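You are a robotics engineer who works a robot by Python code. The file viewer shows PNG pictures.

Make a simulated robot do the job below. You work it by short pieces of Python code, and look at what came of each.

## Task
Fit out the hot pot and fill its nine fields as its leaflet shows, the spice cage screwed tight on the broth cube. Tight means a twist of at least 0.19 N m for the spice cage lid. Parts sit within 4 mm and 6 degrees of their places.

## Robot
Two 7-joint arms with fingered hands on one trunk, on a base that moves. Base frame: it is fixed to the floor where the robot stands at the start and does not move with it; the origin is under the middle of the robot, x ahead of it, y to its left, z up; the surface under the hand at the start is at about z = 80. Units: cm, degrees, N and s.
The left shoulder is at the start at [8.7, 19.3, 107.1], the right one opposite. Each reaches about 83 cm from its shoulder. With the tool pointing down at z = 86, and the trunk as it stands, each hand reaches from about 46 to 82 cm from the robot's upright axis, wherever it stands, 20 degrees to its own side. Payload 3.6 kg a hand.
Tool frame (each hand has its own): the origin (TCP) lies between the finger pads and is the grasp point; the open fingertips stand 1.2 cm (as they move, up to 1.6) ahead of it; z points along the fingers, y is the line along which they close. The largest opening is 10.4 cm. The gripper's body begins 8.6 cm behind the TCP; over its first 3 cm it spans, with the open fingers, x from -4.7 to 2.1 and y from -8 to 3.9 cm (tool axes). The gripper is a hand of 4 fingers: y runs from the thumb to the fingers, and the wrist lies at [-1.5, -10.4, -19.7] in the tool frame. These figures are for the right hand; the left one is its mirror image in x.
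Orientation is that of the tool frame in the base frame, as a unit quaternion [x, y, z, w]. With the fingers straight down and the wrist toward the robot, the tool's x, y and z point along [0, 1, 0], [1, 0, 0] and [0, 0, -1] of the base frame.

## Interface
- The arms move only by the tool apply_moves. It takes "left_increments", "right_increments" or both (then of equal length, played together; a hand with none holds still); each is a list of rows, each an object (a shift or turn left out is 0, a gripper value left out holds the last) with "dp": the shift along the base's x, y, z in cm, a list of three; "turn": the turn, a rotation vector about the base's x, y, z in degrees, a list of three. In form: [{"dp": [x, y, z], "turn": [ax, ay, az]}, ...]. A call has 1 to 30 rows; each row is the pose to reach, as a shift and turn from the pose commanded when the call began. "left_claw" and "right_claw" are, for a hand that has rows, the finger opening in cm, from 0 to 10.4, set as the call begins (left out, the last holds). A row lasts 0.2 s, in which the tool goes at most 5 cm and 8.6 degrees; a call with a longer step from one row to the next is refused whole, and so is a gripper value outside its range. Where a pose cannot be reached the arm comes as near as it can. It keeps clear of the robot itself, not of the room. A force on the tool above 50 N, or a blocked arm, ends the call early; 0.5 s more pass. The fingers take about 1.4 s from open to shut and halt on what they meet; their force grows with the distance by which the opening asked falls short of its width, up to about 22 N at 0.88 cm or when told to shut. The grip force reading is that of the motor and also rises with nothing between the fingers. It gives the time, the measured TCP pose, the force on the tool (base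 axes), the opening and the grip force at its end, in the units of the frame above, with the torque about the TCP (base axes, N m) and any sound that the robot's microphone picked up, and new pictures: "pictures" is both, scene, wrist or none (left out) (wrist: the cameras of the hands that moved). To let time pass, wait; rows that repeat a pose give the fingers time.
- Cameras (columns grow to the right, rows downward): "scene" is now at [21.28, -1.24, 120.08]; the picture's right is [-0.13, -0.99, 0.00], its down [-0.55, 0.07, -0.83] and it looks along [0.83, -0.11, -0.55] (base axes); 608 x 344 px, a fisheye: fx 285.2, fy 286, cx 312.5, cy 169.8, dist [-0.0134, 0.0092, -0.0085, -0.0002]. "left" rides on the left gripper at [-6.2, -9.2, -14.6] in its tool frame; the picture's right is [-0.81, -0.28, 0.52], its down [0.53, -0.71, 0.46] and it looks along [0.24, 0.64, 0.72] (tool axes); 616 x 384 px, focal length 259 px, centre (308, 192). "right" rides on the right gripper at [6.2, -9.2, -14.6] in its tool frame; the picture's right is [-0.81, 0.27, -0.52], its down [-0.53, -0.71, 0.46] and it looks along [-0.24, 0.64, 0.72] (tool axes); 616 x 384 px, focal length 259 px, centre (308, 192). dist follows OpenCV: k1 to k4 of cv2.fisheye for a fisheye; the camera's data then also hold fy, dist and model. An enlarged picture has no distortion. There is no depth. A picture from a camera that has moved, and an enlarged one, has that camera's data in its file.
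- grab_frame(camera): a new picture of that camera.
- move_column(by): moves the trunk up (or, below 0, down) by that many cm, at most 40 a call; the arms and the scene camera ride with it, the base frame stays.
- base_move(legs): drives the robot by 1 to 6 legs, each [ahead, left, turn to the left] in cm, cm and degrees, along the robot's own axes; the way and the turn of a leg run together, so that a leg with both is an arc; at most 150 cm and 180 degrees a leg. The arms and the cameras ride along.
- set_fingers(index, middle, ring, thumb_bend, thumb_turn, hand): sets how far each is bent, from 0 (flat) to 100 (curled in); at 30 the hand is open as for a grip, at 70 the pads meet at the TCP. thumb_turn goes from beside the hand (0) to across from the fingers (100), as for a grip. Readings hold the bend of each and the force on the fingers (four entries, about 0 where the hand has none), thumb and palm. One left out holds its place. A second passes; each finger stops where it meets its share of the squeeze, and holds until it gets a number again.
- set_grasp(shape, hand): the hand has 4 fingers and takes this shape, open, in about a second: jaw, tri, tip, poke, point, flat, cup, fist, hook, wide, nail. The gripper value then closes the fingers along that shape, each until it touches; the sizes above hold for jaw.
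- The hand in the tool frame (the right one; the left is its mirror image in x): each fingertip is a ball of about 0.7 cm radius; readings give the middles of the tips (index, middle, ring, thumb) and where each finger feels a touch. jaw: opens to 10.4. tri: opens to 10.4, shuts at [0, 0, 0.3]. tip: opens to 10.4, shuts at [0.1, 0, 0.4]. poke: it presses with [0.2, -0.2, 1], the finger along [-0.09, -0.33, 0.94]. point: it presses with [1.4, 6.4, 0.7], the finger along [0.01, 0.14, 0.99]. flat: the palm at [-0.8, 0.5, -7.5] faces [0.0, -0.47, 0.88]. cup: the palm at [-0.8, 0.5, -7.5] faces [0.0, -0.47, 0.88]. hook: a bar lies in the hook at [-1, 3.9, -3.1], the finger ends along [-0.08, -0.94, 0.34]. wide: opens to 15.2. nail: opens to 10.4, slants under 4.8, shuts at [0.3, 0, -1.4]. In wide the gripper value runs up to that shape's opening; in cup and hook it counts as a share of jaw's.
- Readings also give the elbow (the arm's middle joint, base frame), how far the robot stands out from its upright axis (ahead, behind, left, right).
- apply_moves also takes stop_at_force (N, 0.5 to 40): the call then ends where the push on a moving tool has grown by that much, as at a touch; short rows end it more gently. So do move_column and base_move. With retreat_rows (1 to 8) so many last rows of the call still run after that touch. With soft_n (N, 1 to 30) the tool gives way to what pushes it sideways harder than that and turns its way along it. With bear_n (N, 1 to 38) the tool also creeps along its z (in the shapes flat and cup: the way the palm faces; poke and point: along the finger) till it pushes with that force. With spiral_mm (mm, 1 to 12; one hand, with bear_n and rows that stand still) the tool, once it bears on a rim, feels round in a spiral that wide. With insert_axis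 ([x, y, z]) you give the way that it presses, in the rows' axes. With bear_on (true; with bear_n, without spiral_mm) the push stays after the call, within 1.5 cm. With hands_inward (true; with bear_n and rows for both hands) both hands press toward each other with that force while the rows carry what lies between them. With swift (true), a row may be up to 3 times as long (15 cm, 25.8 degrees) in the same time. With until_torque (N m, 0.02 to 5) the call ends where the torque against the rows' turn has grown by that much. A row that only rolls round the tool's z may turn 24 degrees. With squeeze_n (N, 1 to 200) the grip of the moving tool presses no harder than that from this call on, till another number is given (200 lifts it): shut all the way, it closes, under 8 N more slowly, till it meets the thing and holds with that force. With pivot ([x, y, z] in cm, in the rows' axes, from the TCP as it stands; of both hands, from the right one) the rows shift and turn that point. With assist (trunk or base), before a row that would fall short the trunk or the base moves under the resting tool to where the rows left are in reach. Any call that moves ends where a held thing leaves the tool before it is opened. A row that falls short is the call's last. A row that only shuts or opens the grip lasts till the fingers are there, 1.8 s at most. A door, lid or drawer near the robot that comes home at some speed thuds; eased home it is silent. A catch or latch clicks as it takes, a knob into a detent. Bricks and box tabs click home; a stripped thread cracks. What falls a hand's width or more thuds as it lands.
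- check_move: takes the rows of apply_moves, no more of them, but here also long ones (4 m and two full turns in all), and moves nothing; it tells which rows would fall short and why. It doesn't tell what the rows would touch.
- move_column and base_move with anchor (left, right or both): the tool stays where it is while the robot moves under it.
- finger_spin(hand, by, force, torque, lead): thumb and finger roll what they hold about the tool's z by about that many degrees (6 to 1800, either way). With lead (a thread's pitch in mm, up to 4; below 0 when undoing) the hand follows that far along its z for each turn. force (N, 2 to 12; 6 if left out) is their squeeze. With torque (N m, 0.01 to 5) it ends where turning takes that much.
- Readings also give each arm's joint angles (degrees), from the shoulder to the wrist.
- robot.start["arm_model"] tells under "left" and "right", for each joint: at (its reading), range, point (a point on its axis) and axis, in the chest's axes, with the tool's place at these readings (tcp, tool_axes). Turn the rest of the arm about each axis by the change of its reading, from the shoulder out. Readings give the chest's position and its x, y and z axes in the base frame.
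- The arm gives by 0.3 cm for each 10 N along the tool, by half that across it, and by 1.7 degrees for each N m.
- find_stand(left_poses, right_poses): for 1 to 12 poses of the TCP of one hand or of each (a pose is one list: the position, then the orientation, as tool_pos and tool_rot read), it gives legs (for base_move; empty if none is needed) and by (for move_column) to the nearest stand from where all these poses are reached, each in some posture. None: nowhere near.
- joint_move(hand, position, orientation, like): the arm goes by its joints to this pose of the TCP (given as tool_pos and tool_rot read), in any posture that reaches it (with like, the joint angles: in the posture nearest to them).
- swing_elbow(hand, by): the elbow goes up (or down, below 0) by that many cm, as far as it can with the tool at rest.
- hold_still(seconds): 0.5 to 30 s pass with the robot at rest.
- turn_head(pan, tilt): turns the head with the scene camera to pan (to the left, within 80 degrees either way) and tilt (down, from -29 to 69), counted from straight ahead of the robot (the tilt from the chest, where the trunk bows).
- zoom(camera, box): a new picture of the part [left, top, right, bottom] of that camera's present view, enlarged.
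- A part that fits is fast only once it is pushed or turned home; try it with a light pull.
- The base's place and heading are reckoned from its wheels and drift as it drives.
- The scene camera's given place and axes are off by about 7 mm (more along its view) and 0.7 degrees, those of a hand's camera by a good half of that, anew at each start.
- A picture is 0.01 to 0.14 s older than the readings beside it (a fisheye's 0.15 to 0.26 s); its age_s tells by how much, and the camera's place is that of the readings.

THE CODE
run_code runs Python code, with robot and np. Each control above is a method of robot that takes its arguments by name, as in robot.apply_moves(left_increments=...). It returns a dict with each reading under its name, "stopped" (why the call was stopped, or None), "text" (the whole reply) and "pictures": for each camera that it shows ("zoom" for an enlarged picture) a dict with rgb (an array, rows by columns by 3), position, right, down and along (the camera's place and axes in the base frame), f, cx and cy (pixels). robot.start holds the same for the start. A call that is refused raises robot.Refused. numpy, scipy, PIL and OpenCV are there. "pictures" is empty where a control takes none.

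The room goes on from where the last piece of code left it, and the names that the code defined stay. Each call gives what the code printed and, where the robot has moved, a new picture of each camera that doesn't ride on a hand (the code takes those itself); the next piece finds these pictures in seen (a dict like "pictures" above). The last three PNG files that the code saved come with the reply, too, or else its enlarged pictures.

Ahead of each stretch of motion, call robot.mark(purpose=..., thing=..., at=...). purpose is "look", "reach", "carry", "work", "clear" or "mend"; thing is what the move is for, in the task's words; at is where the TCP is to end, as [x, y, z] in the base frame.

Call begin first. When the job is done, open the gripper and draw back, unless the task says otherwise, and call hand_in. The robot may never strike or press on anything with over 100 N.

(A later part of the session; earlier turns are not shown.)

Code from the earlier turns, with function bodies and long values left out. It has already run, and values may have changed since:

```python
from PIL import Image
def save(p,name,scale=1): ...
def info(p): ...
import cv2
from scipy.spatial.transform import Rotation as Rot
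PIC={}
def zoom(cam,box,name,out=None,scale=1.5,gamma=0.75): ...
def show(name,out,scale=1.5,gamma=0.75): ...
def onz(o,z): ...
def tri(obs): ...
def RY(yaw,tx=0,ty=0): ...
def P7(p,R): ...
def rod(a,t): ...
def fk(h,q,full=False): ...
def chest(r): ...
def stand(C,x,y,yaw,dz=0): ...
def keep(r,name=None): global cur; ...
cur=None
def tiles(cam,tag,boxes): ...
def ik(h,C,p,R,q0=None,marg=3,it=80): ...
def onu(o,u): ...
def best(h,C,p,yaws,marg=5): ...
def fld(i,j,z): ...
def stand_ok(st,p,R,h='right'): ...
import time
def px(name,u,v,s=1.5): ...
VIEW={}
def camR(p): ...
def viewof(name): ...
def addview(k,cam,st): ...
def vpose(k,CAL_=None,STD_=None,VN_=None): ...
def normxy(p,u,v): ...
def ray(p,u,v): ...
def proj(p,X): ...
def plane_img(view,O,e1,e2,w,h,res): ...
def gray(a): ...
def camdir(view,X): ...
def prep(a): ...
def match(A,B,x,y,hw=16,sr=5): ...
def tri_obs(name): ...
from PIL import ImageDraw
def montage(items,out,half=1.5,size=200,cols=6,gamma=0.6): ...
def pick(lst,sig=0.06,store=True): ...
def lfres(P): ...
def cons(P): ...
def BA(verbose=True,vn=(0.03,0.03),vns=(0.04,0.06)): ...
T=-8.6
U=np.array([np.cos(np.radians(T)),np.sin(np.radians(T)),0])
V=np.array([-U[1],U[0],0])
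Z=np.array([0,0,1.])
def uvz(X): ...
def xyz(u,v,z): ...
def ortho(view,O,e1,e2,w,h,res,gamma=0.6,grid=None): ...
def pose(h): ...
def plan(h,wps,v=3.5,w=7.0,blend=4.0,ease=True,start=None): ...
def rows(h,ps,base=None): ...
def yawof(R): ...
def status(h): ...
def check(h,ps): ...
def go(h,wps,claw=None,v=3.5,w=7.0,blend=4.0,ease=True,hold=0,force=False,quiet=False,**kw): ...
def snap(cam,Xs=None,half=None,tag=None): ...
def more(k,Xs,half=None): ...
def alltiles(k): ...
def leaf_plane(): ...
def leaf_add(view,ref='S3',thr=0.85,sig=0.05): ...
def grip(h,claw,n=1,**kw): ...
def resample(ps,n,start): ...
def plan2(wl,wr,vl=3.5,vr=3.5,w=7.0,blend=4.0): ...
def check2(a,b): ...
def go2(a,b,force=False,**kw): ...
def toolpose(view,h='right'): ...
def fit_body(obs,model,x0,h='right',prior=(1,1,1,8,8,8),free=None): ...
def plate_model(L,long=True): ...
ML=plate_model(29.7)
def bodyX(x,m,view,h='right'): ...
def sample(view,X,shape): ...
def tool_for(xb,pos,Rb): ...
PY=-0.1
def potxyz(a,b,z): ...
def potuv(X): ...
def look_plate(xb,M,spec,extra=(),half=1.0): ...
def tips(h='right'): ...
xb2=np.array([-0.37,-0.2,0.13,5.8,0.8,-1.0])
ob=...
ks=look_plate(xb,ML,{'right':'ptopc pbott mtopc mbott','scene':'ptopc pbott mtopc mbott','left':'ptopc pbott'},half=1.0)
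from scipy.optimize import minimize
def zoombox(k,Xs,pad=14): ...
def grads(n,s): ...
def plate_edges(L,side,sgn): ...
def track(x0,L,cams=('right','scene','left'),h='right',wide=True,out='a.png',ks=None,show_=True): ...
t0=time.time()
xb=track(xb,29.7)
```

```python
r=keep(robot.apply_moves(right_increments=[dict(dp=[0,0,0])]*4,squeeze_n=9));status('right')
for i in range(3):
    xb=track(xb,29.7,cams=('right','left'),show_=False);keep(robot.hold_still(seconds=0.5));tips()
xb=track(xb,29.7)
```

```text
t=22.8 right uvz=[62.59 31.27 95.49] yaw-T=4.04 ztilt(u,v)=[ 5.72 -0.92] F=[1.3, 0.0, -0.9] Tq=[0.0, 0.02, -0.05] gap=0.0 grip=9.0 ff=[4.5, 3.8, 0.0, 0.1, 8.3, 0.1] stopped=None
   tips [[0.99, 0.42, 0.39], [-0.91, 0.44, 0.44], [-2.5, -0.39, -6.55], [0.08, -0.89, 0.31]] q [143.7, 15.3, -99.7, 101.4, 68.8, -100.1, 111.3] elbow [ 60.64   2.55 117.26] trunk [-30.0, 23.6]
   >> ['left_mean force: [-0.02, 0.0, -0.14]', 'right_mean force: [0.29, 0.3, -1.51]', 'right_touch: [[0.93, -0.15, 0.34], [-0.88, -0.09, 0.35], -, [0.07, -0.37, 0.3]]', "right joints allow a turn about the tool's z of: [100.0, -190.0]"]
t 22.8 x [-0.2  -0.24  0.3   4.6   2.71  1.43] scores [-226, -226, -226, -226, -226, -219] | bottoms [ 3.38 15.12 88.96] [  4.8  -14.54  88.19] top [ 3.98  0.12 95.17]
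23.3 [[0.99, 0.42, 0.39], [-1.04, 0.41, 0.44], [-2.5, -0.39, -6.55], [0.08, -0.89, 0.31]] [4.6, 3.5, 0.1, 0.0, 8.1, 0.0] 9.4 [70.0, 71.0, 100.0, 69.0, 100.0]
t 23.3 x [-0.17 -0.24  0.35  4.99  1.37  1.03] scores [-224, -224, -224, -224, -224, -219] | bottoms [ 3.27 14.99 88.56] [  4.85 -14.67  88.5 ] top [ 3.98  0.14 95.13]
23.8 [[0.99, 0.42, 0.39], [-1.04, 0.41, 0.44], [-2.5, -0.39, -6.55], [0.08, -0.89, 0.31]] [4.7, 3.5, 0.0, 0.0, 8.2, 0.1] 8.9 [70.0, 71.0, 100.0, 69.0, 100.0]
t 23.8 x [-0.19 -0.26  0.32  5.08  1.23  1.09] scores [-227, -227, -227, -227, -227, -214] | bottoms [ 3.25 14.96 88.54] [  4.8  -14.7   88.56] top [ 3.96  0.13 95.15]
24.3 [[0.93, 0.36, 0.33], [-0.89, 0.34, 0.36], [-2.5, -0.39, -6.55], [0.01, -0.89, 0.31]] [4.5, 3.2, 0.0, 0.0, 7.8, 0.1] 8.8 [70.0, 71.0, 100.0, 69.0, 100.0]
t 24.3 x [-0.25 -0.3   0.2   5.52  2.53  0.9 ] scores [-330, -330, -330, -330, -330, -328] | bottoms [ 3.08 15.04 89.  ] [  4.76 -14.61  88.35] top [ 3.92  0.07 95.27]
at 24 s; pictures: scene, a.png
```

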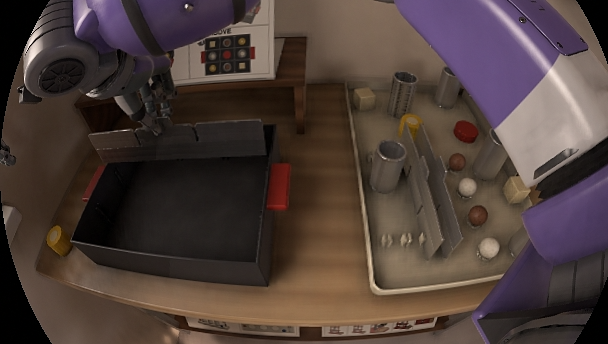

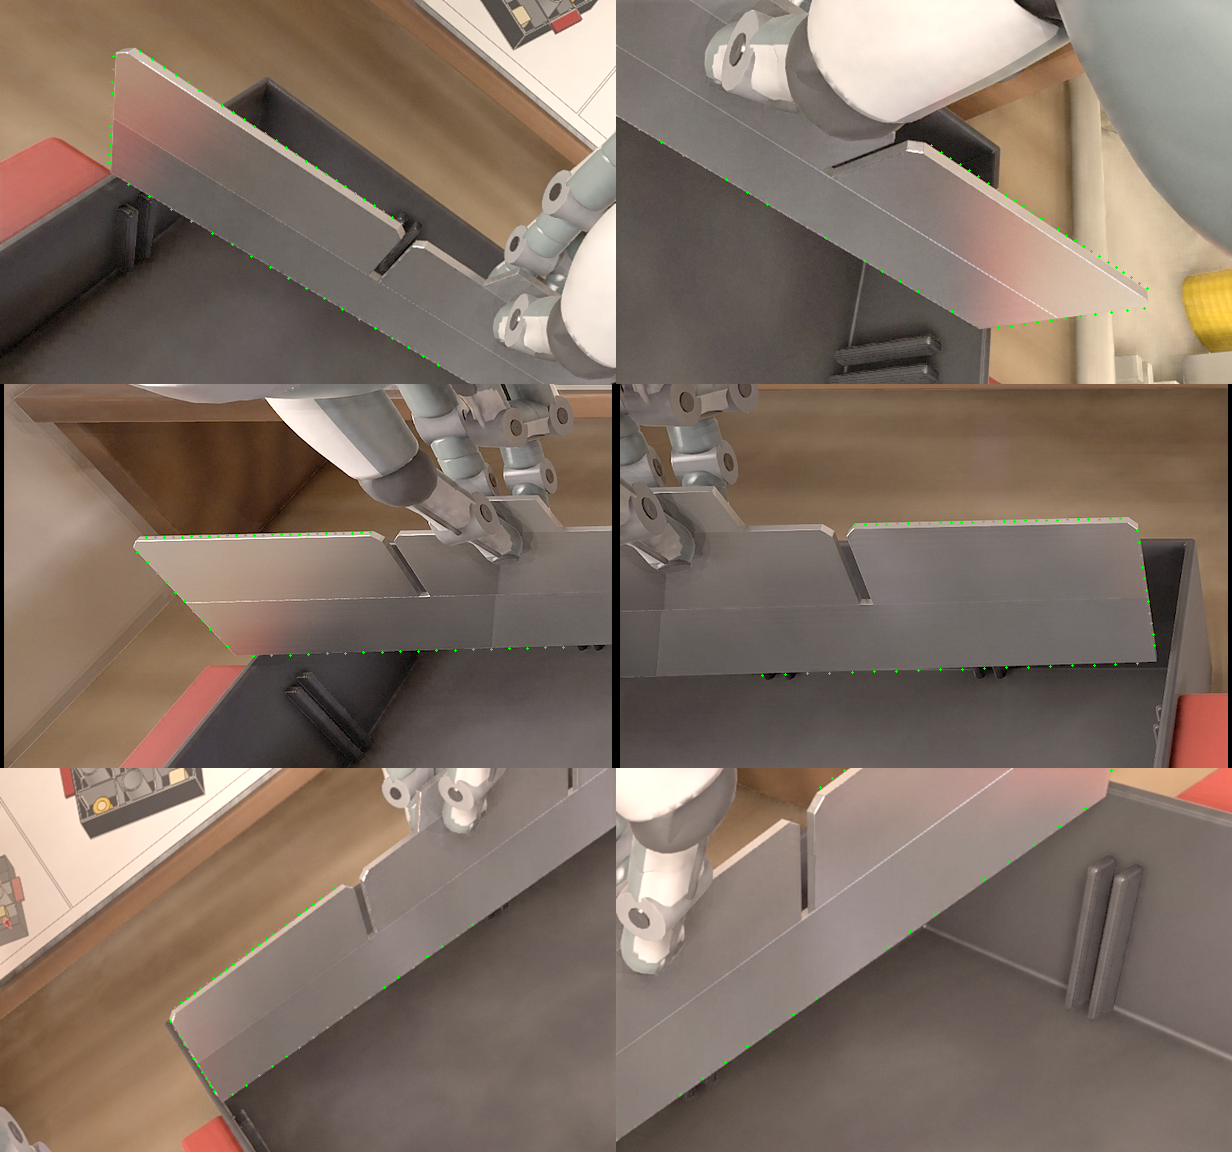

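```python
xb=np.array([-0.22,-0.27,0.28,5.1,1.9,1.05])
go('right',[tool_for(xb,potxyz(4,0,95.2),RY(T+PY))],v=1.0,w=1.5,hold=3)
x1=track(xb,29.7,cams=('right','left'),wide=False)
x2=track(xb,29.7,cams=('scene',),wide=False,out='b.png')
```

```text
t=25.8 right uvz=[62.76 31.34 95.56] yaw-T=1.13 ztilt(u,v)=[ 5.34 -1.66] F=[0.3, 0.5, -2.1] Tq=[0.02, 0.02, -0.02] gap=0.0 grip=8.9 ff=[4.4, 3.6, 0.0, 0.1, 8.1, 0.0] stopped=None
   tips [[0.93, 0.36, 0.33], [-0.89, 0.34, 0.36], [-2.5, -0.39, -6.55], [0.01, -0.89, 0.31]] q [143.5, 14.1, -99.6, 99.3, 70.0, -102.0, 112.6] elbow [ 60.64   3.4  117.2 ] trunk [-30.0, 23.6]
   >> ['left_mean force: [-0.26, -0.15, -0.1]', 'right_mean force: [0.01, -0.09, -1.9]', 'right_touch: [[0.94, -0.03, 0.42], [-0.94, -0.07, 0.32], -, [-0.07, -0.38, 0.28]]', "right joints allow a turn about the tool's z of: [90.0, -190.0]"]
t 25.8 x [-0.13 -0.28  0.39  5.82  1.71  0.61] scores [-213] | bottoms [ 3.92 15.1  88.54] [  4.19 -14.6   88.55] top [ 4.11  0.26 95.15]
t 25.8 x [-0.38 -0.21  0.33  5.68  2.69 -0.15] scores [-143] | bottoms [ 3.79 14.96 88.86] [  4.48 -14.72  88.38] top [ 4.18  0.01 95.22]
at 26 s; pictures: scene, a.png, b.png
```

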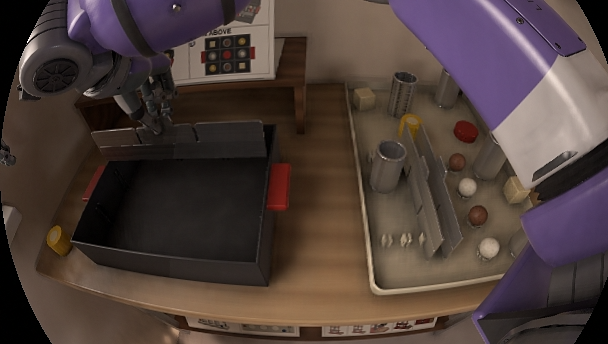

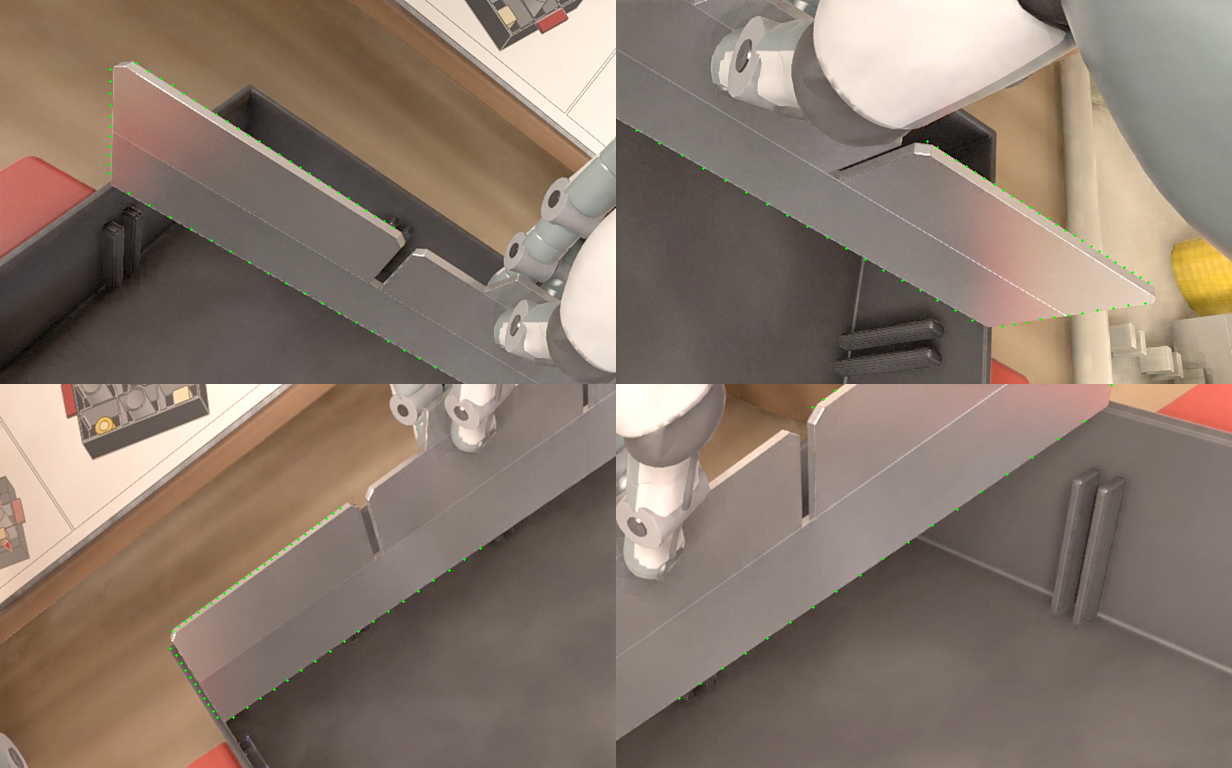

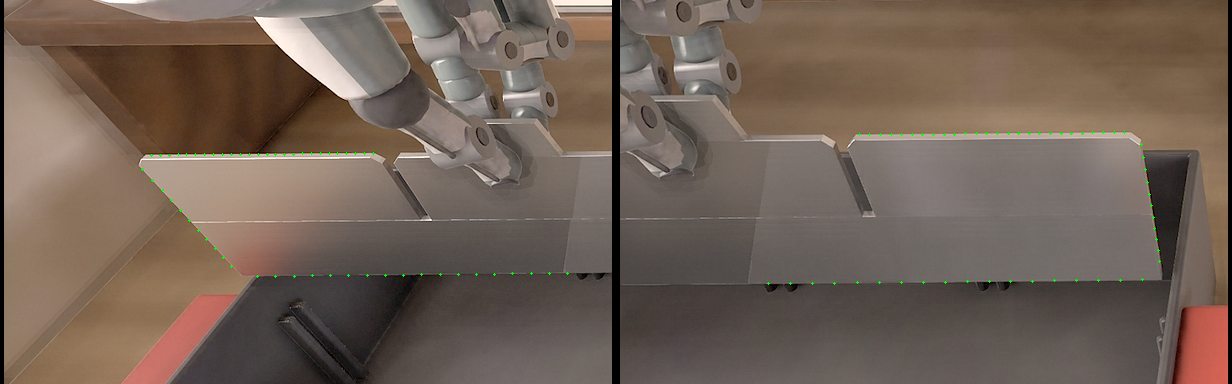

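```python
def rel(h,steps,claw=None,**kw):
    "steps: rows of (du,dv,dz[,yaw[,about u[,about v]]]) from the commanded pose"
    rs=[]
    for s in steps:
        s=list(s)+[0]*(6-len(s));rs.append(dict(dp=[float(x) for x in xyz(*s[:3])],turn=[float(x) for x in (Z*s[3]+U*s[4]+V*s[5])]))
    if claw is not None: kw[h+'_claw']=float(claw)
    r=keep(robot.apply_moves(**{h+'_increments':rs},**kw));status(h);return r
rel('right',[(-.1,-.17,0,-.8),(-.1,-.17,-.15,-.8)]+[(-.1,-.17,-.15-.25*i,-.8) for i in range(1,7)],stop_at_force=2)
x1=track(xb,29.7,cams=('right','left'),wide=False)
x2=track(xb,29.7,cams=('scene',),wide=False,out='b.png')
```

```text
t=28.0 right uvz=[62.71 31.11 93.81] yaw-T=0.48 ztilt(u,v)=[ 5.33 -1.69] F=[-0.2, -0.2, -1.4] Tq=[0.05, -0.02, 0.0] gap=0.0 grip=9.2 ff=[4.4, 3.7, 0.0, 0.1, 8.1, 0.0] stopped=None
   tips [[0.93, 0.36, 0.33], [-0.89, 0.34, 0.36], [-2.5, -0.39, -6.55], [0.01, -0.89, 0.31]] q [141.8, 14.1, -100.4, 100.2, 68.5, -101.7, 114.5] elbow [ 61.01   3.26 116.04] trunk [-30.0, 23.6]
   >> ['right_touch: [[0.89, -0.11, 0.39], [-0.95, -0.08, 0.35], -, [-0.11, -0.42, 0.32]]', "right joints allow a turn about the tool's z of: [100.0, -200.0]"]
t 28.0 x [-0.16 -0.61  0.02  5.01  2.73 -0.43] scores [-229] | bottoms [ 3.48 14.97 87.39] [  3.99 -14.72  86.89] top [ 3.7   0.01 93.74]
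t 28.0 x [-0.26 -0.15  0.3   5.72  2.59 -0.53] scores [-133] | bottoms [ 3.87 14.85 87.12] [  4.41 -14.84  86.69] top [ 4.19 -0.09 93.51]
at 28 s; pictures: scene, a.png, b.png
```

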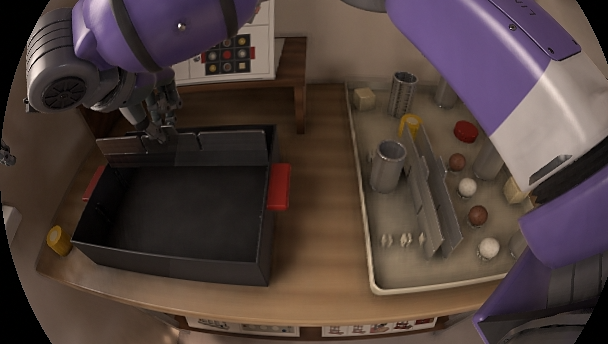

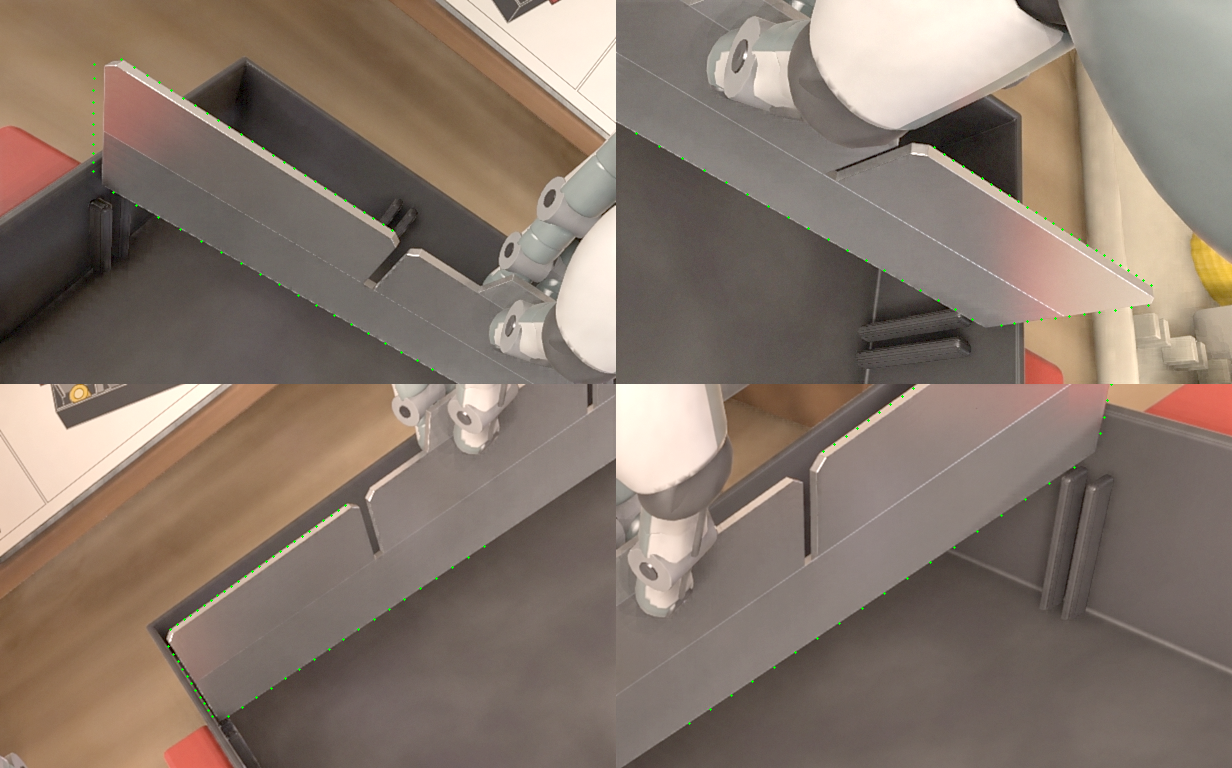

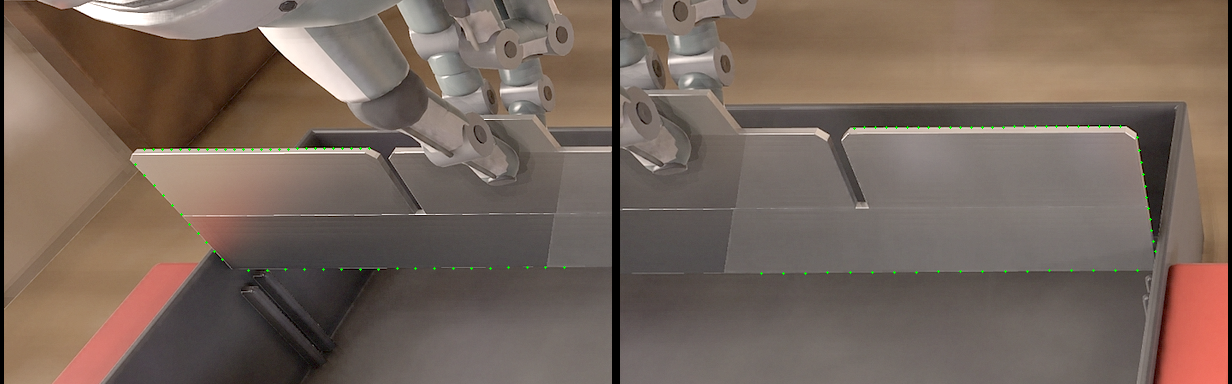

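```python
rel('right',[(-.1,.05,0,-.9,-.5)]+[(-.1,.05,-.25*i,-.9,-.5) for i in range(1,9)],stop_at_force=2)
def endsview(u,out='a.png',half=2.2):
    it=[]
    for c,ends in(('right',(1,-1)),('scene',(1,-1)),('left',(1,-1))):
        k=snap(c);Xs=[potxyz(u,14.8*s,85.5) for s in ends];more(k,Xs,0.7);it+=[('end',X,k) for X in Xs]
    montage(it,out,half=half,size=400,cols=3)
endsview(4)
```

```text
t=30.2 right uvz=[62.55 31.19 91.78] yaw-T=-0.39 ztilt(u,v)=[ 5.27 -2.3 ] F=[-0.2, 0.4, -1.4] Tq=[-0.05, 0.02, 0.0] gap=0.0 grip=9.3 ff=[4.3, 3.7, 0.1, 0.0, 8.0, 0.0] stopped=None
   tips [[0.93, 0.36, 0.33], [-0.89, 0.34, 0.36], [-2.5, -0.39, -6.55], [0.01, -0.89, 0.31]] q [140.2, 12.9, -102.4, 99.7, 67.8, -101.2, 116.6] elbow [ 60.77   3.79 115.06] trunk [-30.0, 23.6]
   >> ['right_touch: [[0.96, -0.08, 0.47], [-0.92, -0.13, 0.3], -, [0.02, -0.42, 0.34]]', "right joints allow a turn about the tool's z of: [100.0, -200.0]"]
at 30 s; pictures: scene, a.png
```

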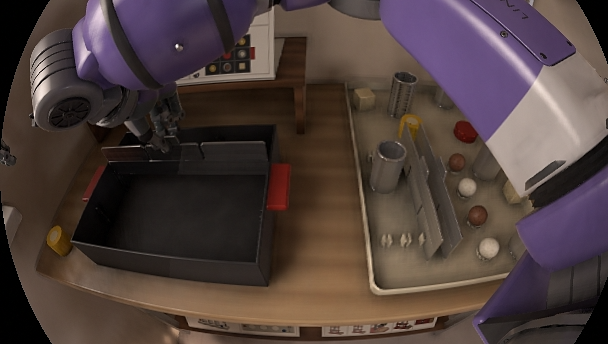

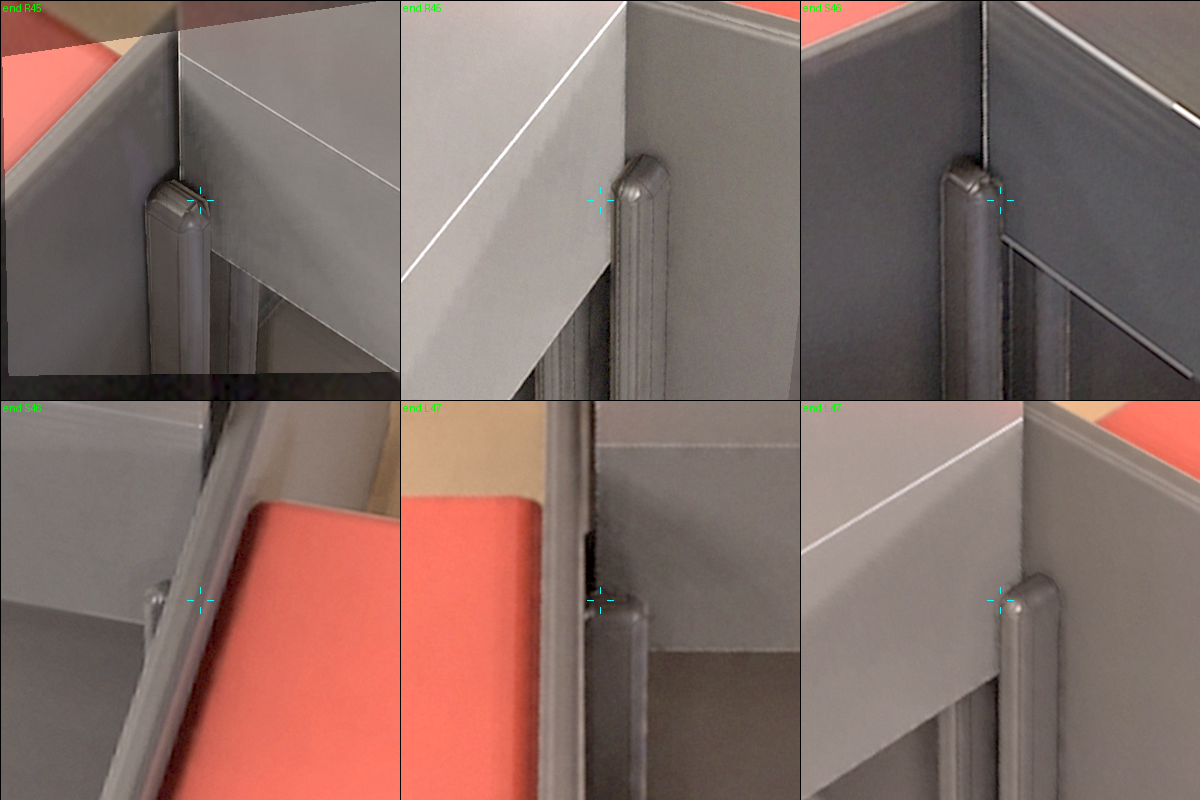

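```python
rel('right',[(0,0,-z) for z in (.5,1,1.5,2,2.5,3,3.4,3.7,3.9,4.1,4.3,4.5,4.7,4.9)],stop_at_force=4)
x2=track(xb,29.7,cams=('scene','left'),wide=False,out='b.png')
```

```text
t=33.4 right uvz=[62.52 31.17 87.5 ] yaw-T=-0.39 ztilt(u,v)=[ 5.27 -2.3 ] F=[0.2, 0.5, 0.4] Tq=[-0.01, 0.0, -0.04] gap=0.0 grip=8.8 ff=[4.7, 4.2, 0.0, 0.1, 8.3, 0.0] stopped=stopped in row 14 (right hand): the force on the tool changed by as much as was asked; the commanded pose now lies on the row's line, as far along as the tool got
   tips [[0.99, 0.48, 0.51], [-0.92, 0.54, 0.38], [-2.5, -0.39, -6.55], [0.01, -0.89, 0.31]] q [135.9, 12.4, -105.5, 100.1, 63.8, -98.9, 119.9] elbow [ 61.04   4.6  112.94] trunk [-30.2, 23.4]
   >> ['right_touch: [[1.0, -0.06, 0.41], [-0.9, 0.1, 0.35], -, [0.0, -0.25, 0.34]]', "right joints allow a turn about the tool's z of: [90.0, -240.0]", "stopped in row 14 (right hand): the force on the tool changed by as much as was asked; the commanded pose now lies on the row's line, as far along as the tool got"]
t 33.4 x [-0.1  -0.25  0.26  4.97  1.62  0.14] scores [-235] | bottoms [ 4.07 14.9  80.46] [  3.78 -14.8   80.79] top [ 3.89  0.12 87.22]
at 33 s; pictures: scene, b.png
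```

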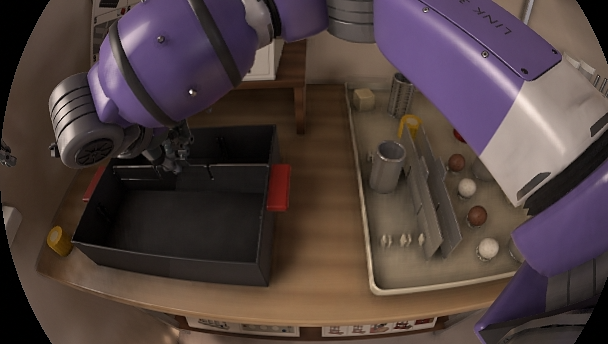

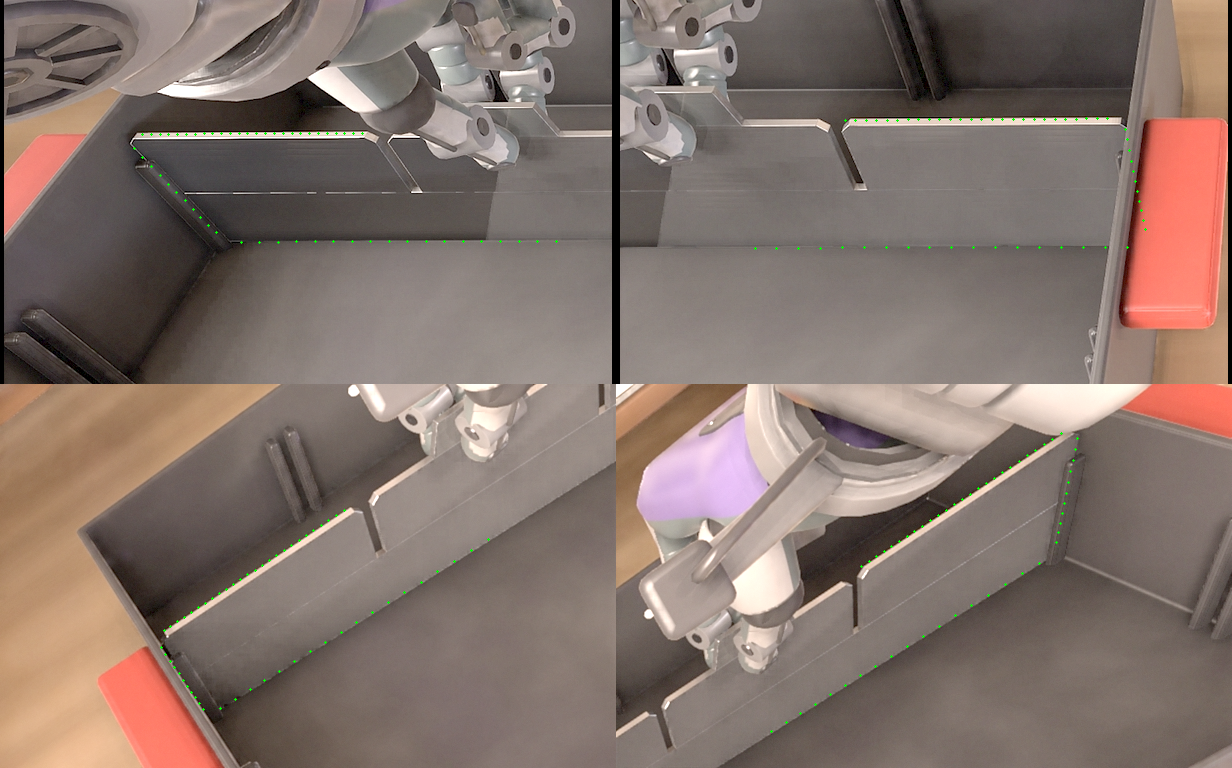

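```python
P1={'d4N':xyz(64.3,-30.6,87.25),'d4F':xyz(92.5,-30.6,87.25),'d4tN':xyz(77,-30.6,88.85),'d4tF':xyz(80.2,-30.6,88.85)}
it=[]
for n,vs in[('d4N','S0 S1 S3 S12'),('d4F','S0 S3 R3 S16'),('d4tN','S0 S3 S12 S16')]: it+=[(n,P1[n],v) for v in vs.split()]
montage(it,'a.png',half=3,size=300,cols=4)
p0,r0=pose('right')
for yw in(-90,90):
    ps=plan('right',[(p0+Z*9,r0),(xyz(78.5,-30.5,98),RY(T+yw)),(xyz(78.5,-30.5,87.2),RY(T+yw))],v=4);print(yw,len(ps),check('right',ps))
```

```text
-90 23 (False, 'right hand would fall short: row 13, 14, 15, 16, 17, 18, 19, 20, 21, 22, 23 (row 13: joint 1, 6 at its end (1 is at the shoulder); short by 2.5 cm and 3.0 degrees; another posture of the arm reaches the last pose; with assist the robot looks for a place from which the rows are in reach)\nright fingertips at the last pose, as now bent (base frame): [[73.9, -42.5, 86.7], [72.0, -42.3, 86.8], [70.6, -41.2, 93.8], [73.1, -41.1, 86.9]]')
90 23 (True, 'every row is in reach\nright fingertips at the last pose, as now bent (base frame): [[72.1, -41.4, 86.7], [74.0, -41.6, 86.8], [75.4, -42.7, 93.8], [72.9, -42.8, 86.9]]')
at 33 s; pictures: scene, a.png
```

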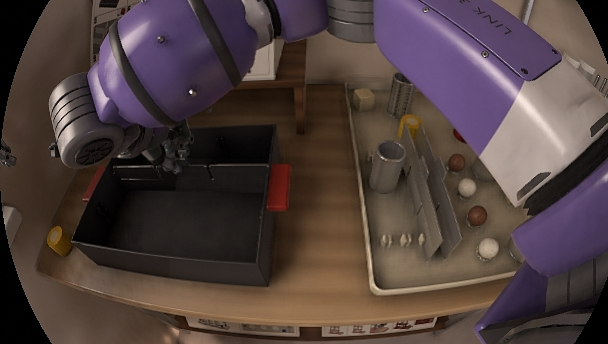

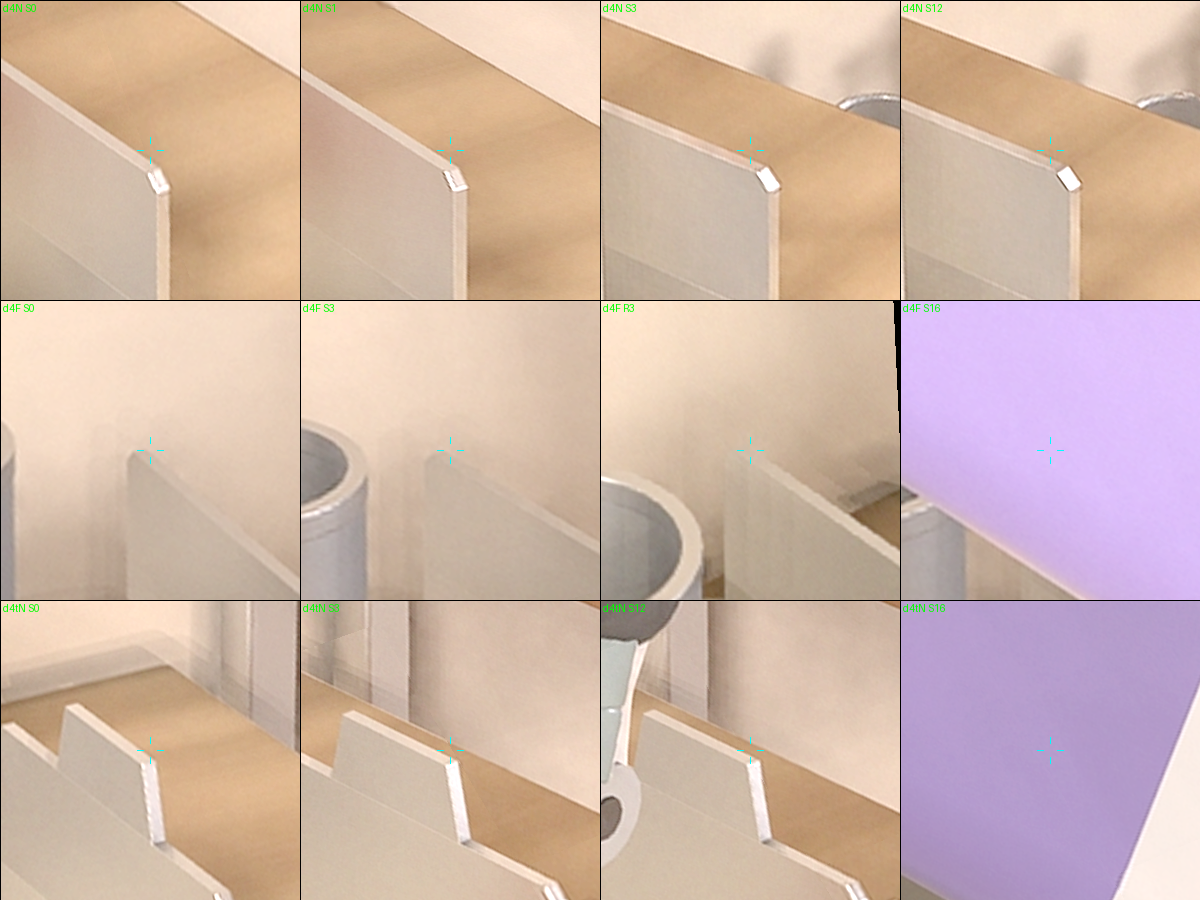

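```python
def obz(o,z):
    c,R=vpose(o[1]);d=R@o[2];return c+d*(z-c[2])/d[2]
ob=pick([(154,170),(452,168),(762,169),(1064,169),(138,451),(436,454),(737,453),(148,762),(451,762),(753,762)],store=False)
for o in ob: print(o[0],o[1],uvz(obz(o,88.82 if o[0]=='d4tN' else 87.22)))
# shelf face, seen on the plane v=-45
ims=[ortho(v,xyz(50,-45,135),U,-Z,50,55,0.1) for v in('S0','S12','R0')]
im=Image.fromarray(np.hstack(ims));D=ImageDraw.Draw(im)
for j in range(3):
    for z in range(80,135,10): D.text((j*500+2,(135-z)*10),str(z),fill=(0,255,0))
    for u in range(60,100,10): D.text((j*500+(u-50)*10,2),str(u),fill=(0,255,0))
im.save('a.png')
p0,r0=pose('right')
for mid in [[(xyz(72,0,97),RY(T-10)),(xyz(78,-22,95),RY(T-45)),(xyz(78,-30.3,92),RY(T-90))],[(xyz(72,0,96),RY(T-10,-10)),(xyz(78,-28,94),RY(T-70,-15)),(xyz(78,-30.3,91),RY(T-90,-8))]]:
    ps=plan('right',[(p0+Z*7,r0)]+mid+[(xyz(78,-30.3,87.2),RY(T-90))],v=4);print(len(ps),check('right',ps)[1][:330])
C=chest(cur)
for z in(87.2,92,98):
  for yw in(-90,90):
    q,e=ik('right',C,xyz(78,-30.3,z),RY(T+yw),q0=[115,73,-77,87,54,-100,114] if yw<0 else [100,112,-75,112,130,-62,-68],marg=1);pts=fk('right',q,True)[2];print(z,yw,q.round(),round(e,2),'elbow',uvz(C[1]@pts[3]+C[0]),'wrist',uvz(C[1]@pts[5]+C[0]),uvz(C[1]@pts[6]+C[0]))
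```

```text
d4N S0 [ 63.68 -30.23  87.22]
d4N S1 [ 63.66 -30.2   87.22]
d4N S3 [ 63.7  -30.21  87.22]
d4N S12 [ 63.67 -30.23  87.22]
d4F S0 [ 92.62 -30.39  87.22]
d4F S3 [ 92.55 -30.29  87.22]
d4F R3 [ 92.62 -30.36  87.22]
d4tN S0 [ 76.6  -30.32  88.82]
d4tN S3 [ 76.63 -30.29  88.82]
d4tN S12 [ 76.6  -30.32  88.82]
25 every row is in reach
right fingertips at the last pose, as now bent (base frame): [[73.5, -42.2, 86.7], [71.6, -42.0, 86.8], [70.1, -40.9, 93.8], [72.7, -40.8, 86.9]]
24 right hand would fall short: row 16, 17, 18, 19, 20, 21, 22, 23 (row 16: joint 1, 6 at its end (1 is at the shoulder); short by 3.3 cm and 7.0 degrees; another posture of the arm reaches the last pose; with assist the robot looks for a place from which the rows are in reach)
right fingertips at the last pose, as now bent (base f
87.2 -90 [ 112.   93.  -79.   96.   59. -109.  121.] 0.0 elbow [ 51.55 -34.51 107.76] wrist [ 76.5  -19.85 106.93] [ 76.5  -23.17 102.53]
87.2 90 [102.  94. -72.  54. 131. -92. -97.] 0.0 elbow [ 51.2  -34.75 108.08] wrist [ 79.5  -40.74 106.94] [ 79.5  -37.43 102.54]
92 -90 [  73.   94.  -35.   95.   62. -114.  118.] 0.01 elbow [ 51.56 -34.41 109.6 ] wrist [ 76.49 -19.86 111.72] [ 76.5  -23.18 107.33]
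92 90 [102.  93. -61.  53. 124. -99. -91.] 0.0 elbow [ 51.39 -34.6  108.55] wrist [ 79.5  -40.74 111.74] [ 79.5  -37.43 107.33]
98 -90 [  45.  103.   -6.   92.   70. -114.  116.] 0.01 elbow [ 51.26 -33.7  114.63] wrist [ 76.49 -19.85 117.73] [ 76.5  -23.17 113.34]
98 90 [ 105.   89.  -43.   49.  110. -112.  -85.] 0.0 elbow [ 53.04 -33.34 108.62] wrist [ 79.5  -40.74 117.74] [ 79.5  -37.43 113.33]
at 33 s; pictures: scene, a.png
```

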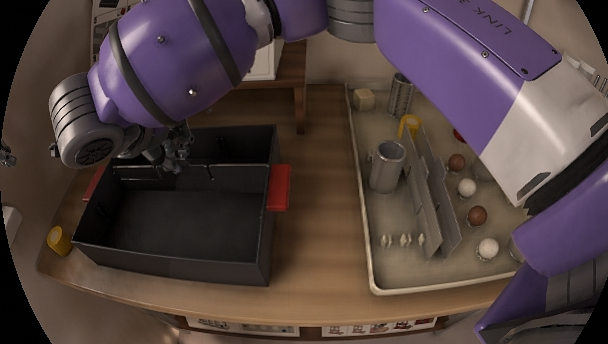

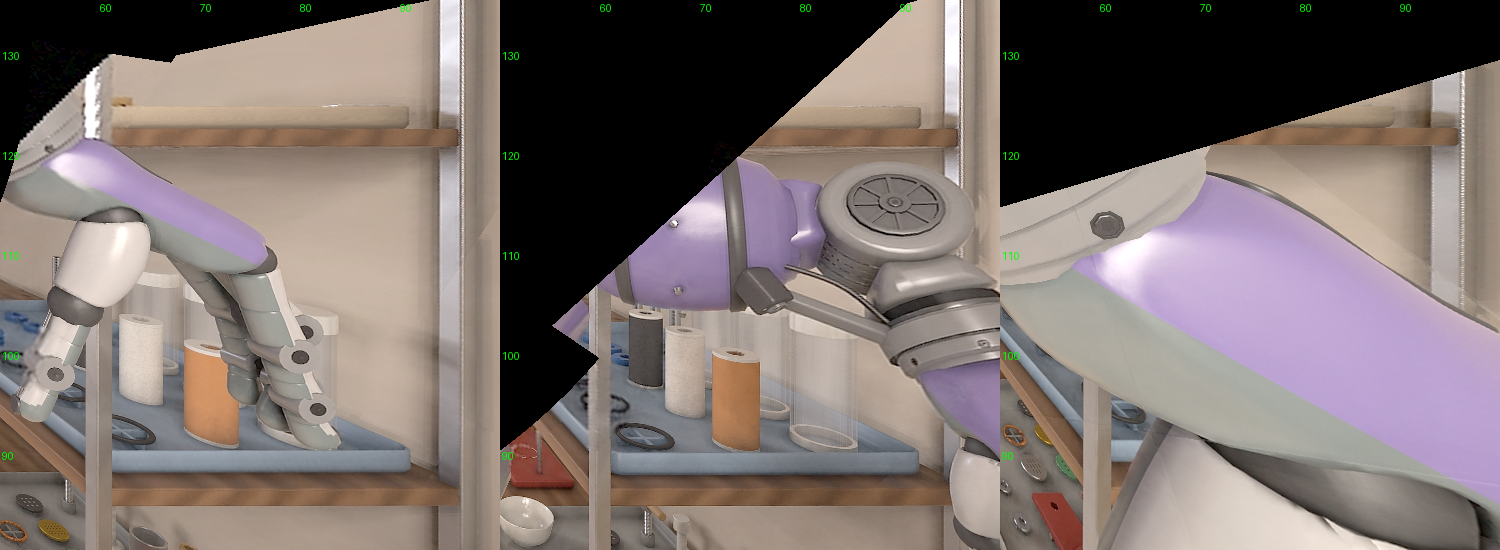

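```python
def chk(h,wps): return check(h,[(np.array(a),b) for a,b in wps])[1].split('\n')[0][:400]
g4=xyz(78.15,-30.3,87.2);p0,r0=pose('right')
there=[(p0+Z*7,r0),(xyz(72,0,97),RY(T-10)),(xyz(78,-22,95),RY(T-45)),(g4+Z*4.8,RY(T-90)),(g4,RY(T-90))]
for tl in(0,8,-8):
    back=[(g4+Z*4,RY(T-90)),(g4+Z*11,RY(T-90,tl)),(xyz(72,-18,98.5),RY(T-80,tl)),(xyz(62,5,98),RY(T-30)),(potxyz(-4,0,96),RY(T,5)),(potxyz(-4,0,87.2),RY(T,5))]
    print(tl,chk('right',there+back))
print(RY(T,5).apply([0,0,1])@U)
```

```text
0 right hand would fall short: row 10, 11 (row 10: joint 2, 6 at its end (1 is at the shoulder); short by 14.4 cm and 16.0 degrees; another posture of the arm reaches the last pose; with assist the robot looks for a place from which the rows are in reach)
8 right hand would fall short: row 10, 11 (row 10: joint 2, 6 at its end (1 is at the shoulder); short by 14.4 cm and 16.0 degrees; another posture of the arm reaches the last pose; with assist the robot looks for a place from which the rows are in reach)
-8 right hand would fall short: row 10, 11 (row 10: joint 2, 6 at its end (1 is at the shoulder); short by 14.4 cm and 16.0 degrees; another posture of the arm reaches the last pose; with assist the robot looks for a place from which the rows are in reach)
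-0.08715574274765815
at 33 s; pictures: scene
```

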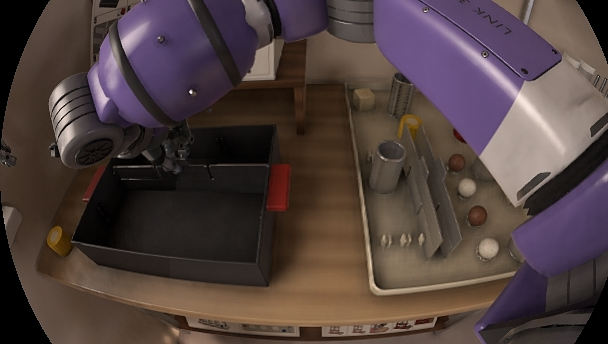

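```python
end=[(potxyz(-4,0,96),RY(T,-5)),(potxyz(-4,0,87.2),RY(T,-5))]
opts={'a':[(xyz(72,-18,98.5),RY(T-80)),(xyz(62,5,98),RY(T-30))],
'b':[(xyz(72,-22,98.5),RY(T-30)),(xyz(65,0,98),RY(T))],
'c':[(xyz(72,-22,98.5),RY(T-30,-10)),(xyz(65,0,97),RY(T+10,-15))],
'd':[(xyz(70,-22,98.5),RY(T-20)),(xyz(62,-5,98),RY(T+30)),(xyz(58,15,96),RY(T+20,-5))],
'e':[(xyz(72,-18,98.5),RY(T-70,-15)),(xyz(62,5,96),RY(T-10,-20))]}
for k,o in opts.items():
    back=[(g4+Z*4,RY(T-90)),(g4+Z*11,RY(T-90))]+o+end
    print(k,chk('right',there+back))
print('direct',chk('right',[(p0+Z*7,r0)]+end))
```

```text
a right hand would fall short: row 10, 11 (row 10: joint 2, 6 at its end (1 is at the shoulder); short by 15.7 cm and 17.0 degrees; another posture of the arm reaches the last pose; with assist the robot looks for a place from which the rows are in reach)
b every row is in reach
c right hand would fall short: row 9, 10, 11 (row 9: joint 4 at its end (1 is at the shoulder); short by 15.9 cm and 28.0 degrees; another posture of the arm reaches the last pose; with assist the robot looks for a place from which the rows are in reach)
d right hand would fall short: row 9, 10, 11, 12 (row 9: joint 4 at its end (1 is at the shoulder); short by 4.3 cm and 11.0 degrees; another posture of the arm reaches the last pose; with assist the robot looks for a place from which the rows are in reach)
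e right hand would fall short: row 9, 10, 11 (row 9: joint 4 at its end (1 is at the shoulder); short by 12.5 cm and 31.0 degrees; another posture of the arm reaches the last pose; with assist the robot looks for a place from which the rows are in reach)
direct every row is in reach
at 33 s; pictures: scene
```

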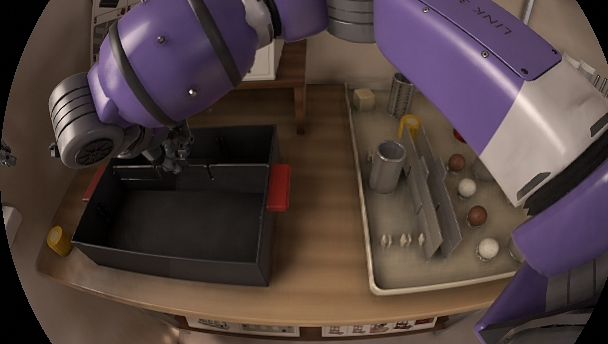

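```python
robot.mark(purpose='clear',thing='long divider',at=list(map(float,p0+Z*7)))
grip('right',2.4)
g4=xyz(78.17,-30.5,87.2);R4=RY(T-90.25)
robot.mark(purpose='reach',thing='second long divider',at=list(map(float,g4)))
p0,r0=pose('right')
go('right',[(p0+Z*7,r0),(xyz(71,0,97),RY(T-10)),(xyz(78,-22,95),RY(T-45)),(g4+Z*4.8,R4),(g4+Z*3.3,R4)],v=4)
k1=snap('right',[xyz(76.6,-30.3,88.8),xyz(92,-30.3,87)]);k2=snap('scene',[g4,potxyz(4,0,87)])
montage([('tab',xyz(78.17,-30.3,88.8),k1),('tab',xyz(78.17,-30.3,88.8),k2)],'b.png',half=5,size=500,cols=2);show(k1,'a.png',1.5)
```

```text
t=35.0 right uvz=[62.51 31.17 87.49] yaw-T=-0.39 ztilt(u,v)=[ 5.27 -2.3 ] F=[0.7, -0.8, -0.2] Tq=[0.01, -0.01, -0.01] gap=2.21 grip=0.0 ff=[0.0, 0.0, 0.0, 0.1, 0.0, 0.1] stopped=None
   tips [[0.87, 2.03, 0.36], [-0.86, 1.95, 0.46], [-2.5, -0.7, -5.6], [-0.01, -2.02, 0.33]] q [135.9, 12.3, -105.5, 100.1, 63.9, -98.9, 119.9] elbow [ 61.04   4.6  112.94] trunk [-30.2, 23.4]
   >> ['left_mean force: [0.26, -0.2, -0.03]', 'right_mean force: [0.36, 0.06, 0.27]', "right joints allow a turn about the tool's z of: [90.0, -240.0]"]
t=40.4 right uvz=[ 77.98 -30.49  90.58] yaw-T=-90.12 ztilt(u,v)=[-0.11 -0.12] F=[0.7, -0.6, 0.4] Tq=[0.0, -0.01, -0.02] gap=2.21 grip=0.2 ff=[0.0, 0.0, 0.0, 0.1, 0.0, 0.0] stopped=None
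   tips [[0.87, 2.03, 0.36], [-0.86, 1.95, 0.46], [-2.59, -0.69, -5.48], [-0.01, -2.02, 0.33]] q [97.8, 93.4, -60.2, 95.2, 59.5, -113.8, 117.7] elbow [ 51.38 -34.22 108.24] trunk [-30.2, 23.4]
   >> ["right joints allow a turn about the tool's z of: [0.0, -200.0]"]
at 40 s; pictures: scene, b.png, a.png
```

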